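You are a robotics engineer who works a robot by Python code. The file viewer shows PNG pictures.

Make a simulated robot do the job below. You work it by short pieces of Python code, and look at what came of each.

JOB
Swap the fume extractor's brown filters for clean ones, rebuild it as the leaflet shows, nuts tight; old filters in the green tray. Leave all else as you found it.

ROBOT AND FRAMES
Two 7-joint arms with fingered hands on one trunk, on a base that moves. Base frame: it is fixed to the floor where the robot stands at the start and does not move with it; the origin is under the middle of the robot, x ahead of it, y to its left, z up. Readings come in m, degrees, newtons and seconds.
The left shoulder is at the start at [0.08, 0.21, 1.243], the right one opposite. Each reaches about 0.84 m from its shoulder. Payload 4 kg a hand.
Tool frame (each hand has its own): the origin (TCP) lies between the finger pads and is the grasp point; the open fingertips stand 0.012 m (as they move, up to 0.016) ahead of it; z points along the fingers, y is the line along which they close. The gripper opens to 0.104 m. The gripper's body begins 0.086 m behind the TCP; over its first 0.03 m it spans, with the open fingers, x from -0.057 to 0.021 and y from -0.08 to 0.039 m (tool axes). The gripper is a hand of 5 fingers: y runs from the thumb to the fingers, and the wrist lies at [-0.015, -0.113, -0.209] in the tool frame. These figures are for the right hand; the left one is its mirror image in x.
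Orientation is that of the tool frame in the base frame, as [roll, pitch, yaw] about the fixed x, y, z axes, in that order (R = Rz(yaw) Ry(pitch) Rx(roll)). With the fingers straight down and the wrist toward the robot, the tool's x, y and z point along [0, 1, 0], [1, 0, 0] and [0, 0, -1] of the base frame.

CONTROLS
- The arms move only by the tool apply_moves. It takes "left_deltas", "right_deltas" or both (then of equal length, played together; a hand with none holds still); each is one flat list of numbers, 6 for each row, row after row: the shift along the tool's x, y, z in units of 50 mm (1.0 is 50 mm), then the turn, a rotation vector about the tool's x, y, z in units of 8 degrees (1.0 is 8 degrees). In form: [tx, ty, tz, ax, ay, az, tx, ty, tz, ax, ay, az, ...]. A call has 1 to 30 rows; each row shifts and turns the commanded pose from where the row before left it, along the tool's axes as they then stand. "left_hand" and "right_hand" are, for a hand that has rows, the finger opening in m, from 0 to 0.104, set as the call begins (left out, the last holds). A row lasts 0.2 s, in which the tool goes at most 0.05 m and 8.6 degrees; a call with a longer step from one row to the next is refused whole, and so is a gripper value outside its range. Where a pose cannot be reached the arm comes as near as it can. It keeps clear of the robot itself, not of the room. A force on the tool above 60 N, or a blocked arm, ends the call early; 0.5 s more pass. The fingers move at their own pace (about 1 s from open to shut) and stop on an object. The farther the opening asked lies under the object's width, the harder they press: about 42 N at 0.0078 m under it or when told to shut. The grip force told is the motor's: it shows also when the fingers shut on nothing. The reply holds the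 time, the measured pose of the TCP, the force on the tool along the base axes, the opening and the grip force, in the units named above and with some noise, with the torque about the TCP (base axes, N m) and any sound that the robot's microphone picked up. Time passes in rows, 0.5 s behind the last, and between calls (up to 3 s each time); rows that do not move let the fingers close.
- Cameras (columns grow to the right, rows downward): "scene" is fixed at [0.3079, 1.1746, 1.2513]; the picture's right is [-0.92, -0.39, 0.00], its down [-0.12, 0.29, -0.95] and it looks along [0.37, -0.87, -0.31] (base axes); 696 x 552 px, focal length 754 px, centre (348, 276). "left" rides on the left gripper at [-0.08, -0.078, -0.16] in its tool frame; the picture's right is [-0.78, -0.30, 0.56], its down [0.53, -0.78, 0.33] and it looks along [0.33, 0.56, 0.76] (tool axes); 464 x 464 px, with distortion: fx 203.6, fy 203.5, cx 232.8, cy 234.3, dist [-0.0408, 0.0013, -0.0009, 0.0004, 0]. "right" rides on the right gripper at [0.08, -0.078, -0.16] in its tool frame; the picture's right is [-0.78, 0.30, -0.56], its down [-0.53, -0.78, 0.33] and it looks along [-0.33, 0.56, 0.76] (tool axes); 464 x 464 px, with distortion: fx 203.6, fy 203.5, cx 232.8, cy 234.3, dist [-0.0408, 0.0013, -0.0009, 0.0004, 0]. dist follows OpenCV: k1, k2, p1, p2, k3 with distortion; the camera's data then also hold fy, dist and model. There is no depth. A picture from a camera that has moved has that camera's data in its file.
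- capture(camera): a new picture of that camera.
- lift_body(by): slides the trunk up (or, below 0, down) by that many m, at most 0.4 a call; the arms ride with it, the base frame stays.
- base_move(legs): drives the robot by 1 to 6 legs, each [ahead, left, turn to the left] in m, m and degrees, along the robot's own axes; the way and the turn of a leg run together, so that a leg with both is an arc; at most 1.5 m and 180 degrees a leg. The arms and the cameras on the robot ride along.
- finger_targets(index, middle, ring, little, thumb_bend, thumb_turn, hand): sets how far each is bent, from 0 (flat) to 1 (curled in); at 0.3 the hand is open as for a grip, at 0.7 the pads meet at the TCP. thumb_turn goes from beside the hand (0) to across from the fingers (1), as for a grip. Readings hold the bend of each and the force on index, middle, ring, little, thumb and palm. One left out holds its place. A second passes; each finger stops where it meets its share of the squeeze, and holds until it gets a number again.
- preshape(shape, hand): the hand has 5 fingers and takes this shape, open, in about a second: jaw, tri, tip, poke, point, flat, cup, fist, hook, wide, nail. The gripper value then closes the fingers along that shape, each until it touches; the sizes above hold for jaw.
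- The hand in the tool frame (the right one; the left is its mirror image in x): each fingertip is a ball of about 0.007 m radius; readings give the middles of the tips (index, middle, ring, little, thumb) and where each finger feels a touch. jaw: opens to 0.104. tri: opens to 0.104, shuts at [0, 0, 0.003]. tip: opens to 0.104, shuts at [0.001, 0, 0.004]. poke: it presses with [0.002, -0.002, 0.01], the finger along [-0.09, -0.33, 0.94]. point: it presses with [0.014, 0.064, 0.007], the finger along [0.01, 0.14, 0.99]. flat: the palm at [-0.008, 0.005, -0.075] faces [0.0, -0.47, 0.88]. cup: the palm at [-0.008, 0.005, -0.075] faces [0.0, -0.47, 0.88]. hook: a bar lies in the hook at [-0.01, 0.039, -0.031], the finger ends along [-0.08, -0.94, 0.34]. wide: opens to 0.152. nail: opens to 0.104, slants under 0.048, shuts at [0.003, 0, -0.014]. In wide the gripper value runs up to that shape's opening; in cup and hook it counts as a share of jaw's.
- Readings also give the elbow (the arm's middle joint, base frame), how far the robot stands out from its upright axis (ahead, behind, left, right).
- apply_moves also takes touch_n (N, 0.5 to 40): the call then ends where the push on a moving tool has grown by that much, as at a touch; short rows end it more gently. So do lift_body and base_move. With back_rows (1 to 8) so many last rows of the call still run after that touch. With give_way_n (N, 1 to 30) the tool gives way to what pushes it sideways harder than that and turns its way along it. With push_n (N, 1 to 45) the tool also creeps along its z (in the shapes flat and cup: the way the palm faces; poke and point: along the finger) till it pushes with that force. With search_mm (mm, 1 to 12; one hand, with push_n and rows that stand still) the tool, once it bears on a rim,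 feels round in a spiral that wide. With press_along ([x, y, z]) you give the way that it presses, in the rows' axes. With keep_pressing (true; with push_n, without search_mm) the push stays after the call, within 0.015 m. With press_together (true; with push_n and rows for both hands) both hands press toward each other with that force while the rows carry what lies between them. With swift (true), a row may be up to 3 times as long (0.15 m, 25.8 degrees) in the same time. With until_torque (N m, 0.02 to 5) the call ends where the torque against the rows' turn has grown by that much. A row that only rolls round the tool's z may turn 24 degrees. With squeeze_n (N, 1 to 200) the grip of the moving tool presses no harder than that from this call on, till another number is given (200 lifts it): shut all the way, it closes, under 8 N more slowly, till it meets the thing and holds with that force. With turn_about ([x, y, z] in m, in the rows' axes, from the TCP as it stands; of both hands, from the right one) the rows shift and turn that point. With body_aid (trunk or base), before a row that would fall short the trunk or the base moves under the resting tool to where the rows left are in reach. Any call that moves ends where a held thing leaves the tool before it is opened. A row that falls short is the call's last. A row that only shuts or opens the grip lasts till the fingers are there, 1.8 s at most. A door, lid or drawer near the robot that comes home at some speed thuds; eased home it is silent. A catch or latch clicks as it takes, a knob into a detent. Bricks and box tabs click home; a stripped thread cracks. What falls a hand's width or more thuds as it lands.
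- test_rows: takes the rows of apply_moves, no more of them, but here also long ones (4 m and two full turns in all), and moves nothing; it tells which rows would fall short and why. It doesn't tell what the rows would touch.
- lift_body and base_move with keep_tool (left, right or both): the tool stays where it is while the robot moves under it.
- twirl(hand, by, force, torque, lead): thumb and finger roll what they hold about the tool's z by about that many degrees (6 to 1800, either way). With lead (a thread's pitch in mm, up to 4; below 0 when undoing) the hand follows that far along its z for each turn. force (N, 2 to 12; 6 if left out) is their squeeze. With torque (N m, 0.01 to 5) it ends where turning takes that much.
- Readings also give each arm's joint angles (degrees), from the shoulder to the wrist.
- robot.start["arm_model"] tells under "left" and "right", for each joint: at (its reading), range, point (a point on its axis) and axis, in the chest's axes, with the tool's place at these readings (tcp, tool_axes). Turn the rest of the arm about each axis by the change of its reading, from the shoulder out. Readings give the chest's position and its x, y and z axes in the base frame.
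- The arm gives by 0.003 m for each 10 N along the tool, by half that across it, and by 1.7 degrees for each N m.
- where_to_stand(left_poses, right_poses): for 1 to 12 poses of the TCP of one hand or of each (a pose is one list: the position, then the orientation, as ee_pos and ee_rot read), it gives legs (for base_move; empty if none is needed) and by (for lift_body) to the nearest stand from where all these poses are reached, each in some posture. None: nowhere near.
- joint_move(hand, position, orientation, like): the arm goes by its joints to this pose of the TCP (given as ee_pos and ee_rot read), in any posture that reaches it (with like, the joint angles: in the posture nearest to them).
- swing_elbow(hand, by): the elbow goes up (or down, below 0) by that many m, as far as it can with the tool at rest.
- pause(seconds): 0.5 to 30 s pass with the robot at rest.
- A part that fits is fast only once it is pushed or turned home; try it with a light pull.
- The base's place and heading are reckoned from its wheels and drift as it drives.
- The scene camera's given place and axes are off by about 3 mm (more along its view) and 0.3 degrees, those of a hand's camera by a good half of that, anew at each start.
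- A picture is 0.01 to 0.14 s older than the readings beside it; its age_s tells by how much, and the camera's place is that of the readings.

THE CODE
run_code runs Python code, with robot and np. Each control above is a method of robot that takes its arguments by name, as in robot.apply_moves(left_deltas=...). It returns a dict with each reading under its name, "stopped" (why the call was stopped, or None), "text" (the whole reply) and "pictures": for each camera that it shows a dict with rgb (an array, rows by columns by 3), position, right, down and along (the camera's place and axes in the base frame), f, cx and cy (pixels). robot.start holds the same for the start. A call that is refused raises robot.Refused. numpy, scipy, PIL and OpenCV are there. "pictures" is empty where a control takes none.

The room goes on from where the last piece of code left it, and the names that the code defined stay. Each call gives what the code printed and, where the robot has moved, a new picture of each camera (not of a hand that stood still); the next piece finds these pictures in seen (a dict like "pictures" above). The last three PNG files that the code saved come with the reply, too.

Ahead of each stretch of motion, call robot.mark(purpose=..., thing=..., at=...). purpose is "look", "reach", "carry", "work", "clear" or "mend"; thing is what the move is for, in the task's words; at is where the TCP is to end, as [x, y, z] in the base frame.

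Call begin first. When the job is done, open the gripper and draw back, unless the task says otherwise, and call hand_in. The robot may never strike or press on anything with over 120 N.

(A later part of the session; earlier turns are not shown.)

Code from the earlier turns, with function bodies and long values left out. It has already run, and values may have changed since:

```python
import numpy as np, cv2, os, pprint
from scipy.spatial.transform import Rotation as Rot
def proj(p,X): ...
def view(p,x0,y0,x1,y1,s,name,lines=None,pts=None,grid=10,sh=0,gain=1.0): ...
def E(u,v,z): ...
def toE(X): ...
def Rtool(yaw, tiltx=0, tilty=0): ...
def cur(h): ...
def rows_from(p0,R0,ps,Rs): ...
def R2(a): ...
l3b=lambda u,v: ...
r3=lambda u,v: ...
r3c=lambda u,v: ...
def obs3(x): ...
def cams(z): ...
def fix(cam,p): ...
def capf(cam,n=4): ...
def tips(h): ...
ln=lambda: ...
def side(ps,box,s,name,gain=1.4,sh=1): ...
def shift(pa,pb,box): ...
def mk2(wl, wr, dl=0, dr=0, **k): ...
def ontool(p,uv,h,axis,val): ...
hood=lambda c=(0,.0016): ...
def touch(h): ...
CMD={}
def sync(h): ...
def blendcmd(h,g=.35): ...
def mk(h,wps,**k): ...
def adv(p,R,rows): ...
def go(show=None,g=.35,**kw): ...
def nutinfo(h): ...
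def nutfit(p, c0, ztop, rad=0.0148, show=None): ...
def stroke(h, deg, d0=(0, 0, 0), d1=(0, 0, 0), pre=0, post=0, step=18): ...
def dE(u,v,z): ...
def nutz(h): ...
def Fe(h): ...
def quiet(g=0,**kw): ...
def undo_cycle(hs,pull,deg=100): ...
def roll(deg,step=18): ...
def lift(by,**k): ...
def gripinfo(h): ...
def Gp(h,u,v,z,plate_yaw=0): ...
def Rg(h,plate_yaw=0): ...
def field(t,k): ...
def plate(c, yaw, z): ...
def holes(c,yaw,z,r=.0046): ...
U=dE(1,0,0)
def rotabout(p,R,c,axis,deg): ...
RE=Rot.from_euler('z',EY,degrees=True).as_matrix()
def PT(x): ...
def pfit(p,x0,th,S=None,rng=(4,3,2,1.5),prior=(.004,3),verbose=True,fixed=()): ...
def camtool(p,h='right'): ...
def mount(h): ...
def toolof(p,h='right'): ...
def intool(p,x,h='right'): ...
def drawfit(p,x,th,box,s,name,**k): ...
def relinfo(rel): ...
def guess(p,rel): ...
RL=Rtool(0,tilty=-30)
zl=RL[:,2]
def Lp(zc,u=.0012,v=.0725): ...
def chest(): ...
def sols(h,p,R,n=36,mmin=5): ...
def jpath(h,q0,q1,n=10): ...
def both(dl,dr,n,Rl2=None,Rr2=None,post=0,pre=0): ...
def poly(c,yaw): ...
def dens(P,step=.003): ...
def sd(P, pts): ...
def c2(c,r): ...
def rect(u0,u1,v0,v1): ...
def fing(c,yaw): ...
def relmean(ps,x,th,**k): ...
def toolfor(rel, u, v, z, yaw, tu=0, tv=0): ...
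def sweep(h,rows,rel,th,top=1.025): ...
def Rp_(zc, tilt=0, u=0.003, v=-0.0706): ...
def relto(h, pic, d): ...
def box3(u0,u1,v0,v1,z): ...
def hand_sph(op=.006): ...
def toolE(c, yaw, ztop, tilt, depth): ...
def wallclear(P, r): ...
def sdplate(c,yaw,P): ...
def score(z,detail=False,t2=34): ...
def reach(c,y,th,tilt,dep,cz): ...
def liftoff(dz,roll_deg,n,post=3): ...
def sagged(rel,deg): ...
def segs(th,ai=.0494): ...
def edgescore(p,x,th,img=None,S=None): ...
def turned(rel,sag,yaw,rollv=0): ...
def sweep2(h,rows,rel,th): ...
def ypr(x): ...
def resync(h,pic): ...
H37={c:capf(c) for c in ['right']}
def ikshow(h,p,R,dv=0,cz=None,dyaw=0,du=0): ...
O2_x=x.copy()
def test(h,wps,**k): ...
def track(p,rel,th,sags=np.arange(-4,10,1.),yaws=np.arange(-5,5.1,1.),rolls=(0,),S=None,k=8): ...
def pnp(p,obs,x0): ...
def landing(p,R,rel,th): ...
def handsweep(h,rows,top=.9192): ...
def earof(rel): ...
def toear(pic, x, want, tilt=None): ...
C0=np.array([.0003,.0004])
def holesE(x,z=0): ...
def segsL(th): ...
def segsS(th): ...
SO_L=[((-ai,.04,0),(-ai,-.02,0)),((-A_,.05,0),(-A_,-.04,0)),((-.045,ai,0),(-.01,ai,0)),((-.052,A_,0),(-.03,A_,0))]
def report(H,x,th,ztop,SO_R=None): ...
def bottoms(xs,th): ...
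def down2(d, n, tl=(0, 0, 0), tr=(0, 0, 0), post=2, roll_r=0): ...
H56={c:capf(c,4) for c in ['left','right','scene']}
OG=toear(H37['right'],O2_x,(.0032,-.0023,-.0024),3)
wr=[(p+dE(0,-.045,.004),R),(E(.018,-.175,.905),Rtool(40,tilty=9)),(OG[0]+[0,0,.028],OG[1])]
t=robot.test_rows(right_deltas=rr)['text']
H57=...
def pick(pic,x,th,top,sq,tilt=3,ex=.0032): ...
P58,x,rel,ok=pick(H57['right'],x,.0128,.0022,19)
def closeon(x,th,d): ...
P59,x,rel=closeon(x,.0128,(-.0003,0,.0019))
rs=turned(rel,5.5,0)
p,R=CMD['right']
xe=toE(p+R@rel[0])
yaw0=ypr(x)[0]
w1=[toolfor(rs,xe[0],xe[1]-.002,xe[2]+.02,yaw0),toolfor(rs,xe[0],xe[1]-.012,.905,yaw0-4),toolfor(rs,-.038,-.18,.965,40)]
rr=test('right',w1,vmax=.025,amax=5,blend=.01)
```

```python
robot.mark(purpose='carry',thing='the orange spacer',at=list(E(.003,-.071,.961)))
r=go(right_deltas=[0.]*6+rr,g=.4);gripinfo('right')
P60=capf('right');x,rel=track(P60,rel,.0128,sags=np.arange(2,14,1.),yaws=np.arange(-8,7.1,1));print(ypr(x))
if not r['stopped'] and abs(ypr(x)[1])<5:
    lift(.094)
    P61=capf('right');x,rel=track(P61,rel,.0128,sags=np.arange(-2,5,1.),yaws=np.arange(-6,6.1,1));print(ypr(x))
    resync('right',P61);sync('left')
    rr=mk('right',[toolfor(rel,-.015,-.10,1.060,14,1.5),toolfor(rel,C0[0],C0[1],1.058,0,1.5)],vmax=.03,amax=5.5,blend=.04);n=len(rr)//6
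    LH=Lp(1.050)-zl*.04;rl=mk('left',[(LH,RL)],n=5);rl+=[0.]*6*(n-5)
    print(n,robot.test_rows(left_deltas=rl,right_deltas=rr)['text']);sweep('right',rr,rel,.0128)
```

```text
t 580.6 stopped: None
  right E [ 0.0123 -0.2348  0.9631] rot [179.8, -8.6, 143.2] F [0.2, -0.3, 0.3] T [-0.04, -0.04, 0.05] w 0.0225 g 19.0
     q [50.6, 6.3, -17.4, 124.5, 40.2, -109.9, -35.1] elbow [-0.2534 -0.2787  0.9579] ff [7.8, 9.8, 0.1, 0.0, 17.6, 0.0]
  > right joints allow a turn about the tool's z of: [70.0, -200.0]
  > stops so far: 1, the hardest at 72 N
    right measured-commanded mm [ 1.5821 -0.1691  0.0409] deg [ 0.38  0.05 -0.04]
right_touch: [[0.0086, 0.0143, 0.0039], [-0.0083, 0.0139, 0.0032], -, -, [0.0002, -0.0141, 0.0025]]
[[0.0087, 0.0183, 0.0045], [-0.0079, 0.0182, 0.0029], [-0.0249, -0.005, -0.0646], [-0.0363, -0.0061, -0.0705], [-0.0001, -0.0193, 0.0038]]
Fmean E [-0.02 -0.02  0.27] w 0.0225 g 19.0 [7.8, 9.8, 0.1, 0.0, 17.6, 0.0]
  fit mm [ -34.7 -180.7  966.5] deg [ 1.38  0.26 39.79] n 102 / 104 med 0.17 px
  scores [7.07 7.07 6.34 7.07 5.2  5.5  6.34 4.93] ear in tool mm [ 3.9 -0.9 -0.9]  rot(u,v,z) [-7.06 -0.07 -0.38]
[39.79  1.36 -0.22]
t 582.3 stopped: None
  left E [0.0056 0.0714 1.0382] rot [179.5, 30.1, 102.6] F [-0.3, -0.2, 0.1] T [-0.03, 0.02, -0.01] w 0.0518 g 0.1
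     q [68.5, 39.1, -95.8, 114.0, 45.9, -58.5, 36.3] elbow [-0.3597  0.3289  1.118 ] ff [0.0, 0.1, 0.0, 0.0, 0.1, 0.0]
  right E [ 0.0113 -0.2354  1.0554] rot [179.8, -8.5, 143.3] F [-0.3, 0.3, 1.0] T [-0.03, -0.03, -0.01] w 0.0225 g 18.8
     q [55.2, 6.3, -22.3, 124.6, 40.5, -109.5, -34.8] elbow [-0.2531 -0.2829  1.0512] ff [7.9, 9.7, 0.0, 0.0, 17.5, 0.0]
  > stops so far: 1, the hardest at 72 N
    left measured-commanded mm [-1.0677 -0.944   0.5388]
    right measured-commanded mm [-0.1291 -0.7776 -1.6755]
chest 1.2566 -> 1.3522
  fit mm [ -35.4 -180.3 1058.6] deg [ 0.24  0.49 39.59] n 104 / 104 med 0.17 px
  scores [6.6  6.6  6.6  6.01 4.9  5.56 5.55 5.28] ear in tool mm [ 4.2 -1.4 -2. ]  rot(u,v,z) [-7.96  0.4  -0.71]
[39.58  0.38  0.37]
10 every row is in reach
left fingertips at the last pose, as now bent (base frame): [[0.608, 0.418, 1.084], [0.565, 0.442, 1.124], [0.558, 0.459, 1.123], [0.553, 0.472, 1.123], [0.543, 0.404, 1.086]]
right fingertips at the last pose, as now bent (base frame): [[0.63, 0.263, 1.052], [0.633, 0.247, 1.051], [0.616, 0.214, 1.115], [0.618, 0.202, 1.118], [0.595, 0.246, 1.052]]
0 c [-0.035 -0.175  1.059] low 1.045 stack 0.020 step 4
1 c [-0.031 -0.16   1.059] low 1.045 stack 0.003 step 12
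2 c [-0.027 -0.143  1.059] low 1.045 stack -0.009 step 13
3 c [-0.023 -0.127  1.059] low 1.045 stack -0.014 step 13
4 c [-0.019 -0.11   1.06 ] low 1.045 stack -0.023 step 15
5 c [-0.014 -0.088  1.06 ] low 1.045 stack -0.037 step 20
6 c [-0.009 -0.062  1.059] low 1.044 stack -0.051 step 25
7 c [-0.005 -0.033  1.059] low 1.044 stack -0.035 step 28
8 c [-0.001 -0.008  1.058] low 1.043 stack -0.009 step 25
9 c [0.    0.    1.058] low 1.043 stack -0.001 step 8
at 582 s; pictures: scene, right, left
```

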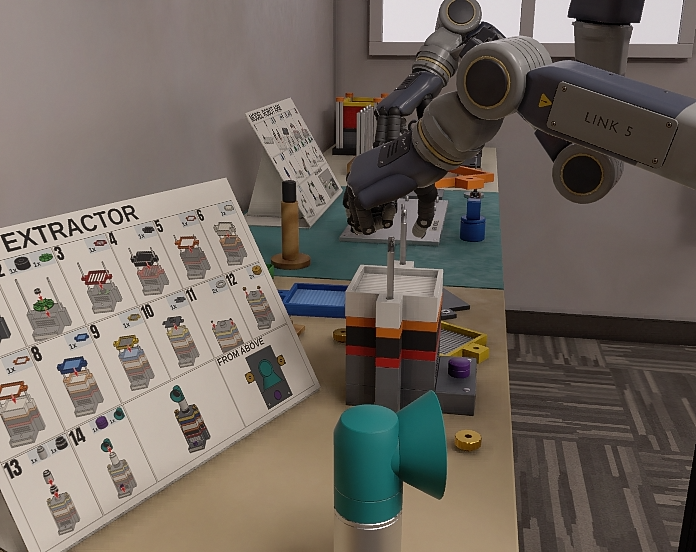

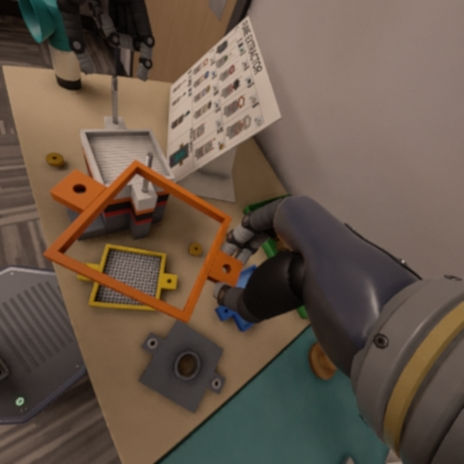

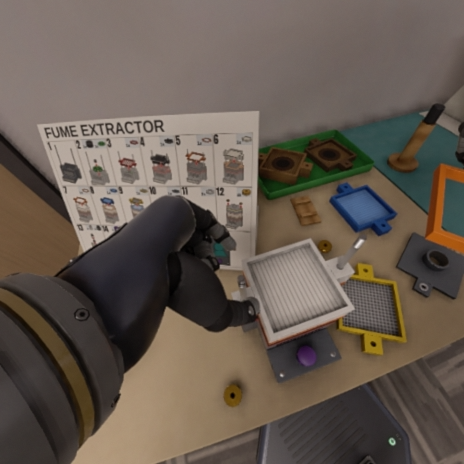

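```python
def overrods(rel,th,ztop,via):
    rr=mk('right',via+[toolfor(rel,C0[0],C0[1],ztop,0,.8)],vmax=.03,amax=5.5,blend=.04);n=len(rr)//6
    LH=Lp(ztop-min(th/2,.0105))-zl*.032;k=min(n,6);rl=mk('left',[(LH,RL)],n=k);rl+=[0.]*6*(n-k)
    return dict(left_deltas=rl,right_deltas=rr)
def handover(rel,th,H):
    x,rel=track(H['right'],rel,th,sags=np.arange(-3,8,1.),yaws=np.arange(-8,7.1,1));print(ypr(x),(holesE(x)*1e3).round(1).tolist())
    return x,rel
r=go(**overrods(rel,.0128,1.050,[toolfor(rel,-.015,-.10,1.058,14,1)]),left_hand=.054,g=.6)
H62={c:capf(c) for c in ['left','right']}
x,rel=handover(rel,.0128,H62)
def leftin(x,rel,th,H):
    # the right hand takes out the shift (not the swing in the pinch), the left comes in to where the ear will be
    resync('right',H['right']);resync('left',H['left']);hs=holesE(x);p,R=CMD['right']
    d=np.array([C0[0]-hs[1,0]+.0005,C0[1]-.069-hs[1,1],0]);tu=ypr(x)[1]
    q,S=rotabout(p,R,p+R@np.array([0,0,.004]),U,-tu)
    yaw=np.clip(-ypr(x)[0],-1.5,1.5);S=Rot.from_euler('z',yaw,degrees=True).as_matrix()@S
    ul=C0[0]-np.radians(ypr(x)[0]+yaw)*.138
    LG=Lp(hs[1,2]-min(th/2,.0105),u=.0012+ul*.5,v=.0735)
    r=go(left_deltas=mk('left',[(LG,RL)],n=5),right_deltas=mk('right',[(q+dE(*d),S)],n=3)+[0.]*12,g=.3)
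    P=capf('right');x,rel=track(P,rel,th,sags=np.arange(-2,4,1.),yaws=np.arange(-6,6.1,1));hs=holesE(x);print(ypr(x),(hs*1e3).round(1).tolist())
    Lc=toE(cur('left')[0]+RL@np.array([0,0,.004]));print('left contact',Lc*1e3,'under the top',(hs[0,2]-Lc[2])*1e3)
    return x,rel,hs,Lc
x,rel,hs,Lc=leftin(x,rel,.0128,H62)
```

```text
t 585.0 stopped: None
  left E [0.0018 0.092  1.0751] rot [-179.9, 30.2, 102.9] F [0.1, 0.0, -0.3] T [0.0, 0.0, -0.02] w 0.054 g 0.2
     q [67.5, 44.0, -88.7, 117.0, 53.1, -64.0, 36.8] elbow [-0.3528  0.3501  1.1345] ff [0.0, 0.1, 0.0, 0.1, 0.0, 0.0]
  right E [ 0.0027 -0.072   1.0482] rot [179.5, -8.9, 103.8] F [-0.2, 0.0, -0.7] T [-0.02, 0.0, 0.02] w 0.0224 g 19.0
     q [25.3, 1.2, -56.6, 127.3, -19.2, -94.3, 40.8] elbow [-0.2693 -0.2822  1.0505] ff [7.6, 10.0, 0.0, 0.0, 17.5, 0.1]
  > left joints allow a turn about the tool's z of: [200.0, -130.0]
  > right joints allow a turn about the tool's z of: [20.0, -260.0]
  > stops so far: 1, the hardest at 72 N
    left measured-commanded mm [-0.4072  1.5453  0.3231] deg [-0.21  0.04 -0.06]
    right measured-commanded mm [0.9258 0.3789 1.7973] deg [ 0.15 -0.    0.13]
  fit mm [  -1.1    2.  1048.9] deg [ 0.75 -0.39  2.01] n 101 / 104 med 0.09 px
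  scores [7.69 7.69 7.69 5.73 7.69 7.55 5.52 4.87] ear in tool mm [ 3.6 -1.6 -1.3]  rot(u,v,z) [-8.09 -0.08  1.17]
[ 2.01  0.75 -0.41] [[-3.5, 70.9, 1049.8], [1.4, -67.0, 1048.0]]
t 586.4 stopped: None
  left E [0.0021 0.0758 1.0469] rot [179.7, 29.7, 102.6] F [0.4, -0.1, 0.0] T [-0.02, 0.0, -0.01] w 0.054 g 0.0
     q [68.5, 39.6, -94.3, 115.3, 46.6, -60.7, 36.5] elbow [-0.3606  0.3315  1.1213] ff [0.0, 0.0, 0.1, 0.1, 0.0, 0.1]
  right E [ 0.0011 -0.0727  1.0471] rot [179.6, -8.2, 102.3] F [-0.4, -0.1, 0.0] T [-0.03, -0.03, 0.02] w 0.022 g 18.9
     q [24.5, 1.8, -57.1, 127.2, -20.7, -95.8, 42.6] elbow [-0.2632 -0.2823  1.0517] ff [8.3, 9.1, 0.1, 0.1, 17.1, 0.0]
  > left joints allow a turn about the tool's z of: [200.0, -130.0]
  > right joints allow a turn about the tool's z of: [20.0, -270.0]
  > stops so far: 1, the hardest at 72 N
    left measured-commanded mm [0.3279 0.2734 1.8384] deg [ 0.35 -0.19 -0.16]
    right measured-commanded mm [-1.2455 -0.2494  0.2148] deg [ 0.11 -0.07 -0.01]
  fit mm [   1.9   -0.3 1048.1] deg [-0.47 -0.35 -1.08] n 101 / 104 med 0.09 px
  scores [7.72 7.73 7.72 7.72 5.97 4.74 5.94 5.14] ear in tool mm [ 4.1 -1.6 -1.4]  rot(u,v,z) [-8.53 -0.08 -0.34]
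[-1.08 -0.46 -0.35] [[3.2, 68.7, 1047.5], [0.6, -69.3, 1048.6]]
left contact [   2.0637   73.7734 1043.4359] under the top 4.066897462362773
at 586 s; pictures: scene, right, left
```

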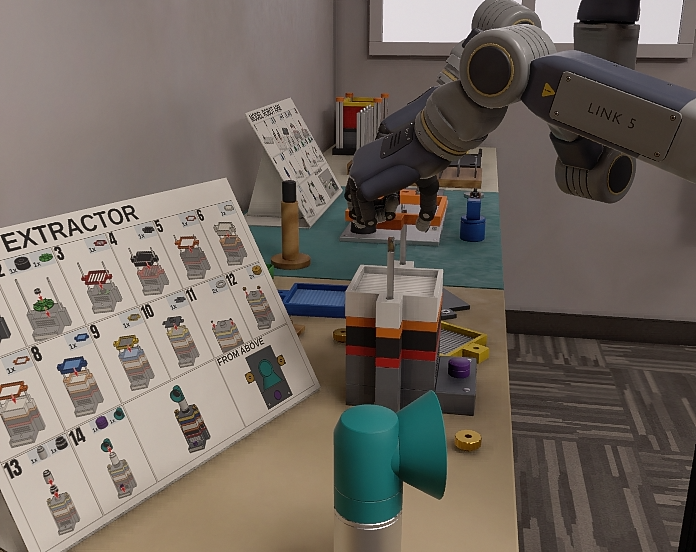

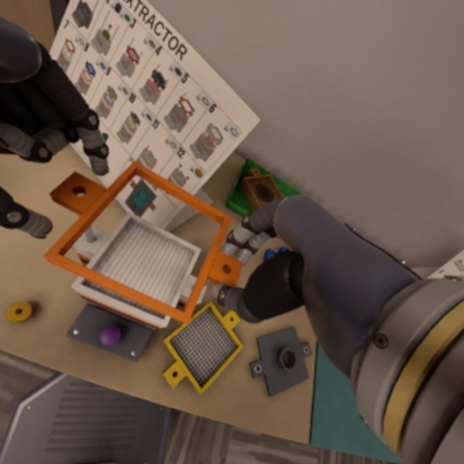

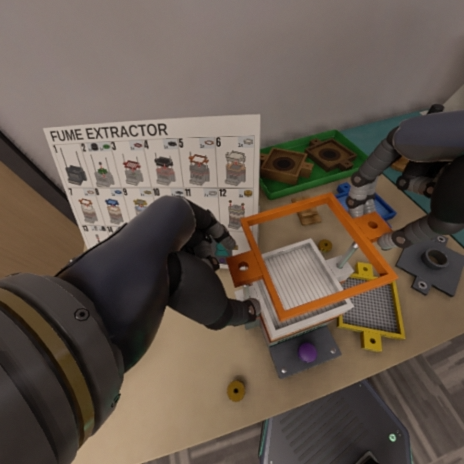

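```python
def leftclose(d):
    pl,Rl=CMD['left']
    go(left_deltas=rows_from(pl,Rl,[pl+dE(*d)],[Rl])+[0.]*30,left_hand=0.,g=0.1);gripinfo('left');print('right',Fe('right'))
leftclose((0,-.002,-.002))
def gauge(rel,th,ztop,SO=None):
    H={c:capf(c,6) for c in ['left','right','scene']}
    x,rel=track(H['right'],rel,th,sags=np.arange(-2,3,1.),yaws=np.arange(-3,3.1,1),k=3)
    xl=pfit(H['left'],x,th,S=segsL(th),rng=(3,2,1.5,1))
    sl=pfit(H['left'],(0,0,ztop,0,0,0),.01,S=SO or SO_L,fixed=(2,3,4,5),rng=(2.5,1.5,1))
    m=(x+xl)/2
    xs=pfit(H['scene'],m,th,S=segsS(th),fixed=(1,4,5),rng=(2.5,1.5,1),prior=(.004,.3))
    print('bottom holes: scene',bottoms(xs,th),'\n   left',bottoms(xl,th),'\n   right',bottoms(x,th),'\n   v left cam against stack %.1f'%((xl[1]-sl[1])*1e3))
    y0=int(proj(H['scene'],E(0,0,x[2]))[0][1])-30
    drawfit(H['scene'],xs,th,(340,y0,460,y0+90),9,'c.png',gain=1.2,pts=[E(.0003,.0694,1.0245),E(.0003,.0694,1.005),E(.0003,-.0686,.99),E(.0003,-.0686,1.005)])
    drawfit(H['left'],xl,th,(190,150,430,390),4.2,'a.png')
    return H,x,xl,sl,xs,rel
H63,x,xl,sl,xs,rel=gauge(rel,.0128,.9505)
```

```text
t 588.1 stopped: None
  left E [0.002  0.0727 1.0443] rot [179.7, 29.6, 102.6] F [-0.3, -0.3, -0.1] T [-0.03, -0.04, -0.01] w 0.0225 g 9.3
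     q [68.2, 39.0, -94.8, 115.2, 45.7, -60.4, 36.8] elbow [-0.3587  0.3287  1.1194] ff [7.8, 0.1, 0.0, 0.1, 7.7, 0.1]
  > left joints allow a turn about the tool's z of: [200.0, -130.0]
  > stops so far: 1, the hardest at 72 N
    left measured-commanded mm [ 0.144  -0.8669  0.6868] deg [ 0.34 -0.11 -0.11]
left_touch: [[-0.0006, 0.0142, 0.0036], -, -, -, [-0.0003, -0.0139, 0.002]]
[[-0.0005, 0.0189, 0.0043], [0.0094, -0.004, -0.0485], [0.025, -0.007, -0.0561], [0.0355, -0.0073, -0.064], [-0.0005, -0.0203, 0.003]]
Fmean E [ 0.07  0.02 -0.09] w 0.0225 g 9.3 [7.8, 0.1, 0.0, 0.1, 7.7, 0.1]
right [-0.1677 -0.1052 -0.3   ]
  fit mm [   1.    -0.2 1048.1] deg [-0.5  -0.2  -0.46] n 102 / 104 med 0.08 px
  scores [7.72 7.72 7.72] ear in tool mm [ 4.1 -1.6 -1.5]  rot(u,v,z) [-8.57  0.09  0.22]
  fit mm [   1.5   -1.3 1048.7] deg [ 0.03 -0.23 -0.33] n 130 / 132 med 0.13 px
  fit mm [ -1.2  -0.3 950.5] deg [ 0.  0. -0.] n 44 / 68 med 0.12 px
  fit mm [  -1.2   -0.8 1047.8] deg [ 1.35 -0.22 -0.39] n 63 / 73 med 0.23 px
bottom holes: scene [[-0.7, 68.5, 1036.7], [-1.6, -69.5, 1033.4]] 
   left [[1.9, 67.7, 1035.9], [1.1, -70.3, 1035.9]] 
   right [[1.6, 68.6, 1034.7], [0.5, -69.4, 1035.9]] 
   v left cam against stack -1.0
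at 588 s; pictures: scene, left, c.png, a.png
```

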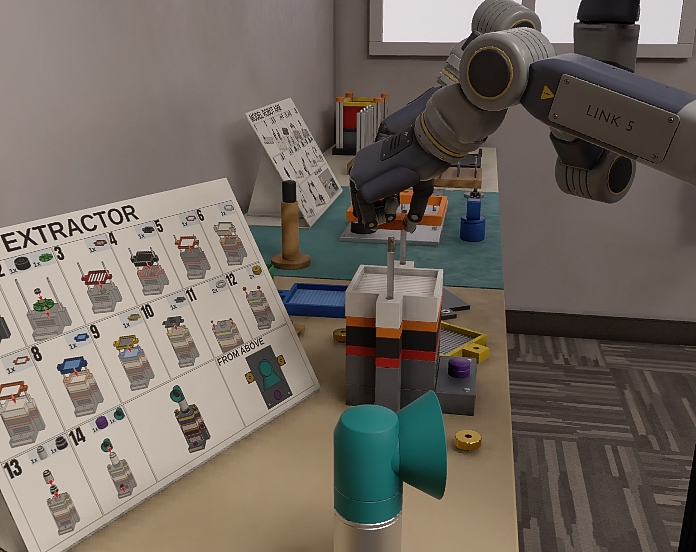

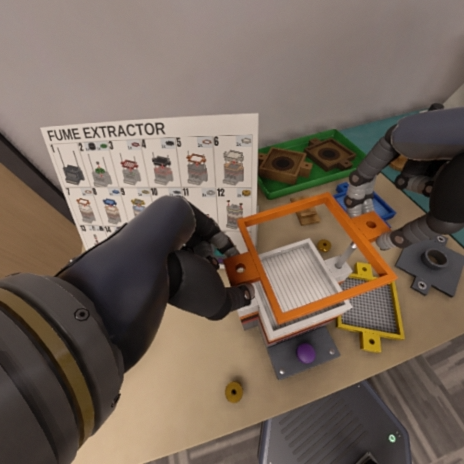

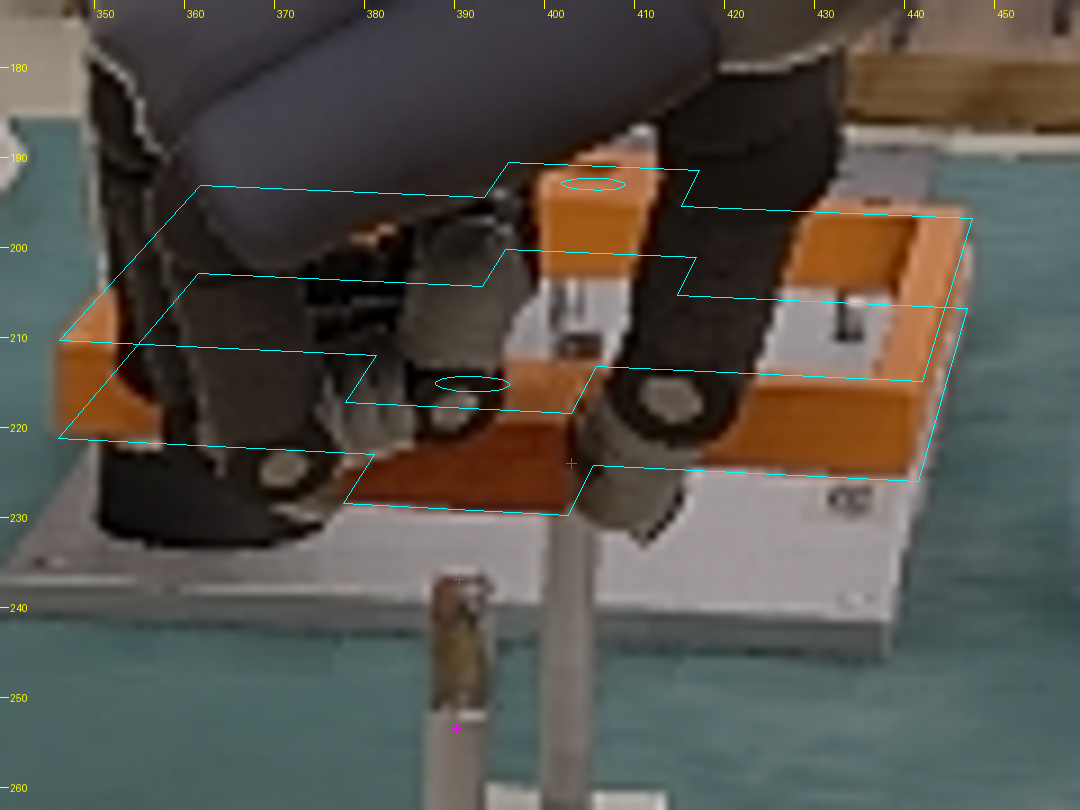

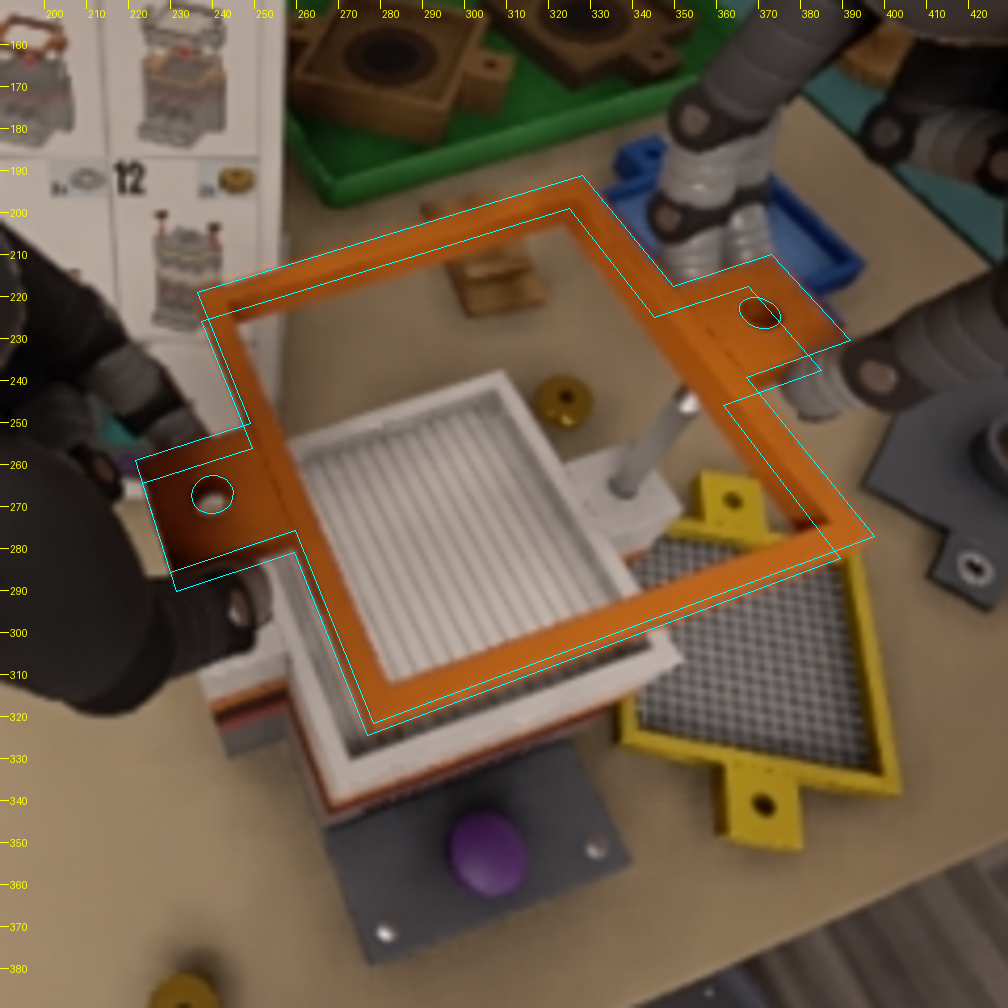

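```python
robot.mark(purpose='carry',thing='the orange spacer, onto the rods',at=list(E(.002,-.072,.961)))
resync('right',H63['right']);resync('left',H63['left'])
r=go(**down2(.006,2,(-.0003,.0008,0),(.0006,.0008,0),post=0),g=0)
lift(-.082,touch_n=4)
H64={c:capf(c,4) for c in ['right','scene']}
xr=pfit(H64['right'],guess(H64['right'],rel),.0128,rng=(3,2,1.5,1));print(relinfo(intool(H64['right'],xr)))
view(H64['scene'],330,200,460,330,8,'c.png',gain=1.2,lines=[plate((0,0),0,.9633)])
```

```text
t 588.9 stopped: None
  left E [0.0017 0.0742 1.0363] rot [179.7, 29.6, 102.6] F [0.7, 0.1, -0.7] T [0.01, -0.06, 0.05] w 0.0224 g 9.7
     q [69.4, 39.1, -96.5, 114.6, 45.5, -58.9, 36.3] elbow [-0.362   0.3294  1.1213] ff [9.4, 0.1, 0.0, 0.0, 8.9, 0.1]
  right E [ 0.0029 -0.0712  1.0406] rot [179.7, -8.2, 102.3] F [-0.3, 0.9, -0.3] T [-0.01, 0.03, 0.02] w 0.022 g 19.0
     q [24.9, 0.1, -56.8, 126.3, -21.4, -93.7, 41.9] elbow [-0.2738 -0.2834  1.053 ] ff [7.4, 9.6, 0.0, 0.0, 17.4, 0.0]
  > left joints allow a turn about the tool's z of: [200.0, -130.0]
  > right joints allow a turn about the tool's z of: [20.0, -270.0]
  > stops so far: 1, the hardest at 72 N
    left measured-commanded mm [-0.5187  0.9248 -0.8874] deg [ 0.06 -0.01  0.01]
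    right measured-commanded mm [ 0.6699  0.9113 -0.1843] deg [0.09 0.   0.01]
t 594.9 stopped: the force on the tool changed by as much as was asked; the commanded pose is now the measured one
  left E [0.0014 0.0739 0.9577] rot [179.7, 29.7, 102.6] F [0.8, -0.3, 1.6] T [0.04, 0.01, -0.01] w 0.0198 g 9.1
     q [69.1, 39.1, -96.1, 114.5, 45.7, -59.2, 36.3] elbow [-0.3607  0.331   1.0378] ff [7.8, 0.0, 0.1, 0.0, 6.9, 0.0]
  right E [ 0.0031 -0.0722  0.9616] rot [179.5, -8.4, 102.2] F [-2.0, 0.7, 2.0] T [0.03, 0.0, 0.0] w 0.0196 g 18.6
     q [38.4, 1.1, -70.5, 126.4, -20.7, -94.2, 42.4] elbow [-0.2685 -0.2842  0.9693] ff [7.2, 7.7, 0.0, 0.0, 16.5, 0.0]
  > stops so far: 1, the hardest at 72 N
  > stopped: the force on the tool changed by as much as was asked; the commanded pose is now the measured one
chest 1.3525 -> 1.269
  fit mm [  1.5   0.1 963.8] deg [-0.06  0.19  0.36] n 102 / 104 med 0.12 px
ear in tool mm [ 4.3 -1.2 -2.1]  rot(u,v,z) [-8.17  0.66  1.03]
at 595 s; pictures: scene, right, left, c.png
```

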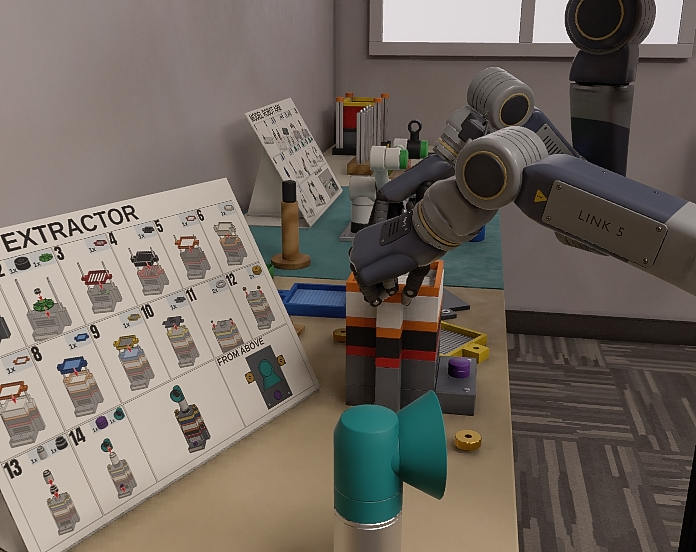

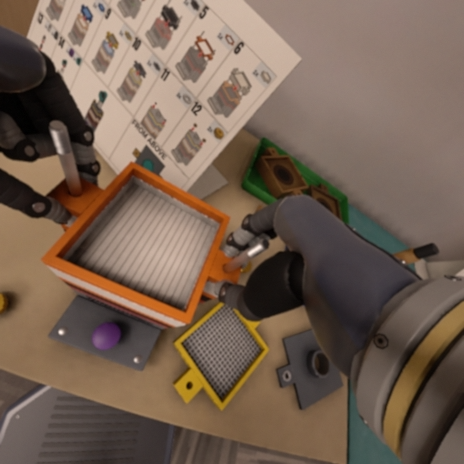

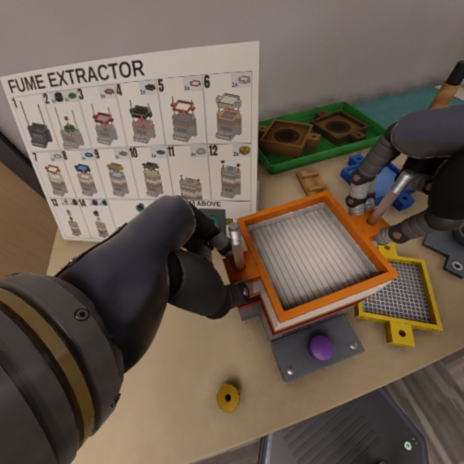

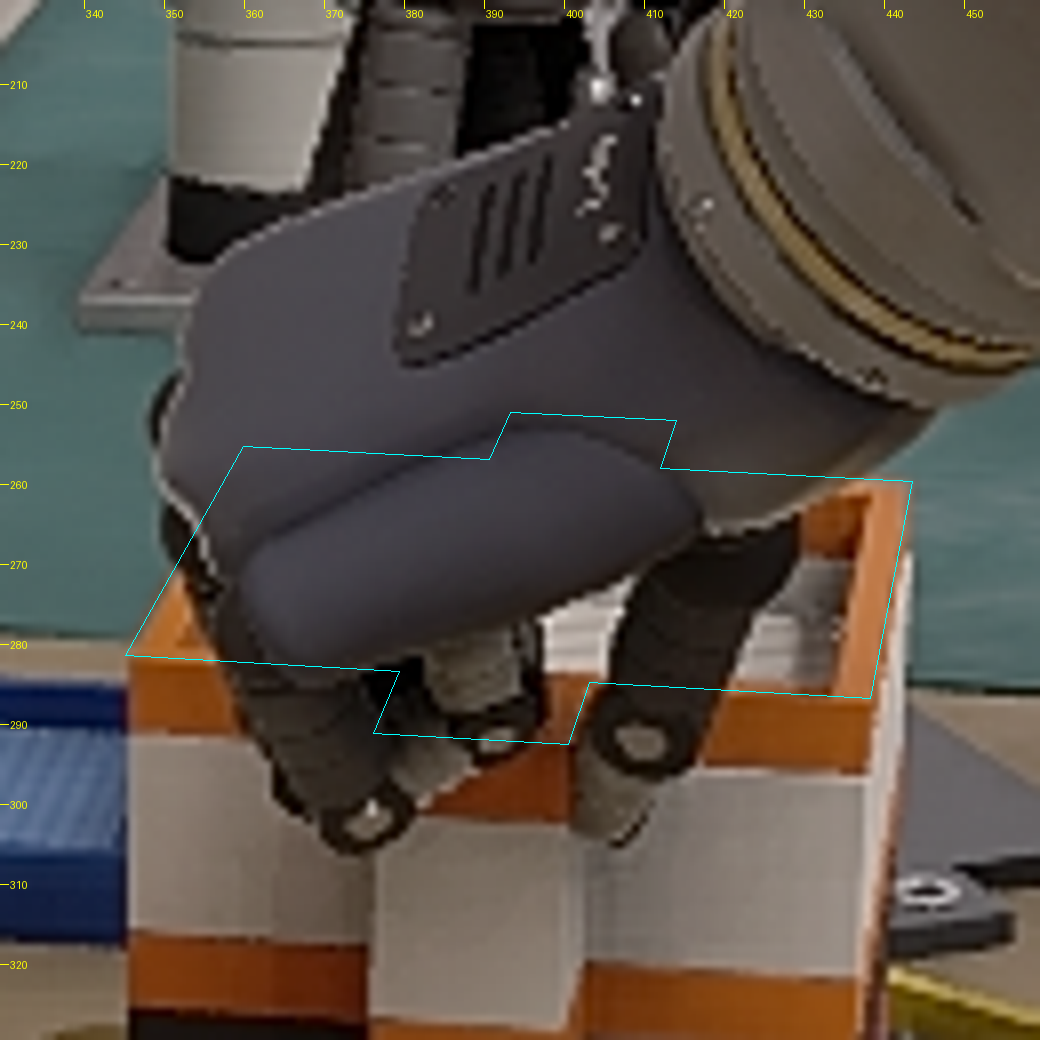

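```python
resync('right',H64['right'])
BC=np.array([.1622,-.2905]);p,R=CMD['right']
for yaw in (-88.1,91.9):
    pe,Re=toolE(BC,yaw,.819,3,.009);BG=(E(*pe),RE@Re);print(yaw,pe)
    for mid in ([(E(.05,-.19,.93),Rtool(yaw*.3,tilty=5))],[(E(.12,-.2,.92),Rtool(yaw*.45,tilty=5))]):
        test('right',[(p+dE(0,-.045,.004),R)]+mid+[(BG[0]+[0,0,.03],BG[1]),BG],vmax=.04,amax=7.5,blend=.02)
    ikshow('right',*BG)
```

```text
-88.1 [ 0.0906 -0.2949  0.814 ]
16 every row is in reach
16 every row is in reach
   sw -30 q [-55, 25, 75, 85, 120, 85, -95] m 30 elbow [-0.24 -0.15  0.99] clear 0.17
   sw -30 q [-55, 25, 75, 85, -60, -85, 85] m 30 elbow [-0.24 -0.15  0.99] clear 0.17
   sw -15 q [-41, 16, 51, 85, 131, 93, -89] m 21 elbow [-0.24 -0.2   0.98] clear 0.19
   sw -15 q [-41, 16, 51, 85, -49, -93, 91] m 21 elbow [-0.24 -0.2   0.98] clear 0.19
   sw 0 q [0, 11, 0, 85, 143, 100, -82] m 14 elbow [-0.23 -0.26  0.97] clear 0.24
   sw 0 q [0, 11, 0, 85, -37, -100, 98] m 14 elbow [-0.23 -0.26  0.97] clear 0.24
   sw 15 q [40, 16, -51, 85, 156, 105, -73] m 8 elbow [-0.21 -0.31  0.98] clear 0.29
   sw 15 q [40, 16, -51, 85, -24, -105, 107] m 9 elbow [-0.21 -0.31  0.98] clear 0.29
   sw 30 q [54, 25, -75, 85, -10, -108, 118] m 6 elbow [-0.18 -0.36  0.99] clear 0.35
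   sw 45 q [57, 35, -88, 85, 4, -109, 128] m 6 elbow [-0.15 -0.4   1.02] clear 0.39
   sw 60 q [56, 45, -99, 85, 19, -107, 139] m 8 elbow [-0.11 -0.42  1.06] clear 0.42
   sw 75 q [53, 55, -108, 85, -148, 102, -32] m 12 elbow [-0.08 -0.44  1.1 ] clear 0.44
   sw 75 q [53, 55, -108, 85, 32, -102, 148] m 12 elbow [-0.08 -0.44  1.1 ] clear 0.44
   sw 90 q [48, 64, -117, 85, -135, 96, -24] m 18 elbow [-0.04 -0.44  1.15] clear 0.45
   sw 90 q [48, 64, -117, 85, 45, -96, 156] m 15 elbow [-0.04 -0.44  1.15] clear 0.45
   sw 105 q [43, 73, -126, 85, -124, 88, -17] m 21 elbow [-0.01 -0.42  1.19] clear 0.46
   sw 105 q [43, 73, -126, 85, 56, -88, 163] m 9 elbow [-0.01 -0.42  1.19] clear 0.46
   sw 120 q [36, 80, -135, 85, -114, 79, -12] m 11 elbow [ 0.01 -0.39  1.23] clear 0.46
   sw 120 q [36, 80, -135, 85, 66, -79, 168] m 4 elbow [ 0.01 -0.39  1.23] clear 0.46
91.9 [ 0.2338 -0.2861  0.814 ]
16 every row is in reach
16 every row is in reach
   sw -30 q [26, 61, 31, 9, 5, -86, -115] m 7 elbow [-0.01 -0.31  1.11] clear 0.44
   sw -15 q [27, 61, 16, 9, -160, 86, 66] m 3 elbow [-0.01 -0.32  1.11] clear 0.44
   sw -15 q [27, 61, 16, 9, 20, -86, -114] m 7 elbow [-0.01 -0.32  1.11] clear 0.44
   sw 0 q [28, 61, 0, 9, -145, 86, 68] m 7 elbow [-0.02 -0.33  1.1 ] clear 0.45
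   sw 0 q [28, 61, 0, 9, 35, -86, -112] m 7 elbow [-0.02 -0.33  1.1 ] clear 0.45
   sw 15 q [30, 61, -16, 9, -130, 85, 68] m 7 elbow [-0.02 -0.34  1.11] clear 0.45
   sw 15 q [30, 61, -16, 9, 50, -85, -112] m 7 elbow [-0.02 -0.34  1.11] clear 0.45
   sw 30 q [31, 61, -31, 9, -116, 84, 69] m 7 elbow [-0.02 -0.35  1.11] clear 0.46
   sw 30 q [31, 61, -31, 9, 64, -84, -111] m 7 elbow [-0.02 -0.35  1.11] clear 0.46
   sw 45 q [32, 62, -47, 9, -101, 82, 70] m 7 elbow [-0.02 -0.36  1.12] clear 0.46
   sw 45 q [32, 62, -47, 9, 79, -82, -110] m 7 elbow [-0.02 -0.36  1.12] clear 0.46
   sw 60 q [33, 63, -62, 9, -86, 81, 70] m 7 elbow [-0.02 -0.37  1.13] clear 0.47
   sw 60 q [33, 63, -62, 9, 94, -81, -110] m 7 elbow [-0.02 -0.37  1.13] clear 0.47
   sw 75 q [33, 64, -77, 9, -71, 80, 69] m 7 elbow [-0.01 -0.37  1.14] clear 0.47
   sw 75 q [33, 64, -77, 9, 109, -80, -111] m 7 elbow [-0.01 -0.37  1.14] clear 0.47
   sw 90 q [33, 66, -92, 9, -56, 79, 69] m 7 elbow [-0.01 -0.38  1.15] clear 0.48
   sw 90 q [33, 66, -92, 9, 124, -79, -111] m 7 elbow [-0.01 -0.38  1.15] clear 0.48
   sw 105 q [33, 67, -107, 9, -41, 78, 68] m 7 elbow [-0.   -0.38  1.16] clear 0.48
   sw 105 q [33, 67, -107, 9, 139, -78, -112] m 7 elbow [-0.   -0.38  1.16] clear 0.48
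   sw 120 q [33, 68, -122, 9, -25, 77, 67] m 7 elbow [ 0.   -0.37  1.17] clear 0.49
   sw 120 q [33, 68, -122, 9, 155, -77, -113] m 7 elbow [ 0.   -0.37  1.17] clear 0.49
at 595 s; pictures: scene
```

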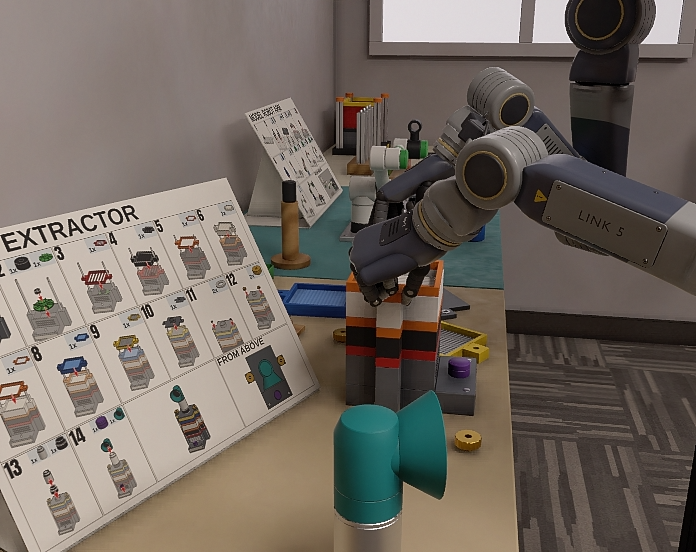

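```python
pe,Re=toolE(BC,-88.1,.819,3,.009);BG=(E(*pe),RE@Re)
rr=[0.]*12+mk('right',[(p+dE(0,-.045,.004),R),(E(.06,-.2,.925),Rtool(-30,tilty=5)),(BG[0]+[0,0,.03],BG[1])],vmax=.04,amax=7.5,blend=.02);handsweep('right',rr,.9633)
robot.mark(purpose='reach',thing='the clean blue filter, by its near ear',at=list(BG[0]))
r=go(left_deltas=[0.]*len(rr),right_deltas=rr,right_hand=.045,left_hand=.052,g=.7)
H65={c:capf(c) for c in ['right']}
x=pfit(H65['right'],(BC[0],BC[1],.819,0,0,-88.1),.019,rng=(4,3,2,1.2));print(relinfo(intool(H65['right'],x)))
drawfit(H65['right'],x,.019,(20,130,300,400),3.6,'a.png',gain=1.2)
```

```text
0 [ 0.003 -0.073  0.961] rod 0.015 stack 0.001
1 [ 0.003 -0.073  0.961] rod 0.015 stack 0.001
2 [ 0.003 -0.084  0.962] rod 0.019 stack 0.005
3 [ 0.005 -0.115  0.963] rod 0.039 stack 0.023
4 [ 0.017 -0.138  0.955] rod 0.055 stack 0.043
5 [ 0.031 -0.158  0.946] rod 0.066 stack 0.058
6 [ 0.045 -0.178  0.936] rod 0.080 stack 0.074
7 [ 0.058 -0.197  0.926] rod 0.084 stack 0.087
8 [ 0.063 -0.211  0.916] rod 0.086 stack 0.095
9 [ 0.067 -0.222  0.906] rod 0.080 stack 0.101
10 [ 0.071 -0.234  0.896] rod 0.070 stack 0.099
11 [ 0.075 -0.246  0.886] rod 0.062 stack 0.099
12 [ 0.079 -0.258  0.876] rod 0.058 stack 0.093
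13 [ 0.082 -0.269  0.866] rod 0.057 stack 0.087
14 [ 0.086 -0.281  0.856] rod 0.062 stack 0.084
15 [ 0.089 -0.291  0.847] rod 0.070 stack 0.086
16 [ 0.091 -0.295  0.844] rod 0.073 stack 0.087
t 600.0 stopped: None
  left E [0.0032 0.0736 0.9566] rot [179.7, 29.6, 102.6] F [0.0, 0.6, 0.1] T [0.0, -0.03, 0.0] w 0.0519 g 0.1
     q [69.2, 39.1, -96.2, 114.5, 45.7, -59.1, 36.2] elbow [-0.3595  0.3284  1.0395] ff [0.1, 0.1, 0.0, 0.0, 0.1, 0.0]
  right E [ 0.0926 -0.2929  0.8427] rot [180.0, -3.1, 14.7] F [0.4, 0.0, 0.4] T [0.02, -0.03, -0.03] w 0.0444 g 0.0
     q [37.0, 15.9, -46.6, 89.6, -25.7, -109.8, 104.1] elbow [-0.2005 -0.3089  0.9775] ff [0.0, 0.0, 0.0, 0.0, 0.1, 0.0]
  > left joints allow a turn about the tool's z of: [200.0, -130.0]
  > right joints allow a turn about the tool's z of: [10.0, -300.0]
  > stops so far: 1, the hardest at 72 N
    left measured-commanded mm [ 1.7768 -0.3047 -1.1   ] deg [0.1  0.02 0.  ]
    right measured-commanded mm [ 1.9814  2.0031 -1.2945] deg [ 0.03 -0.1  -0.11]
  fit mm [ 163.2 -288.4  819.2] deg [  0.34   0.17 -88.28] n 104 / 104 med 0.06 px
ear in tool mm [ 1.8 -2.8 24.3]  rot(u,v,z) [-2.93  0.24 -0.03]
at 600 s; pictures: scene, right, left, a.png
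```

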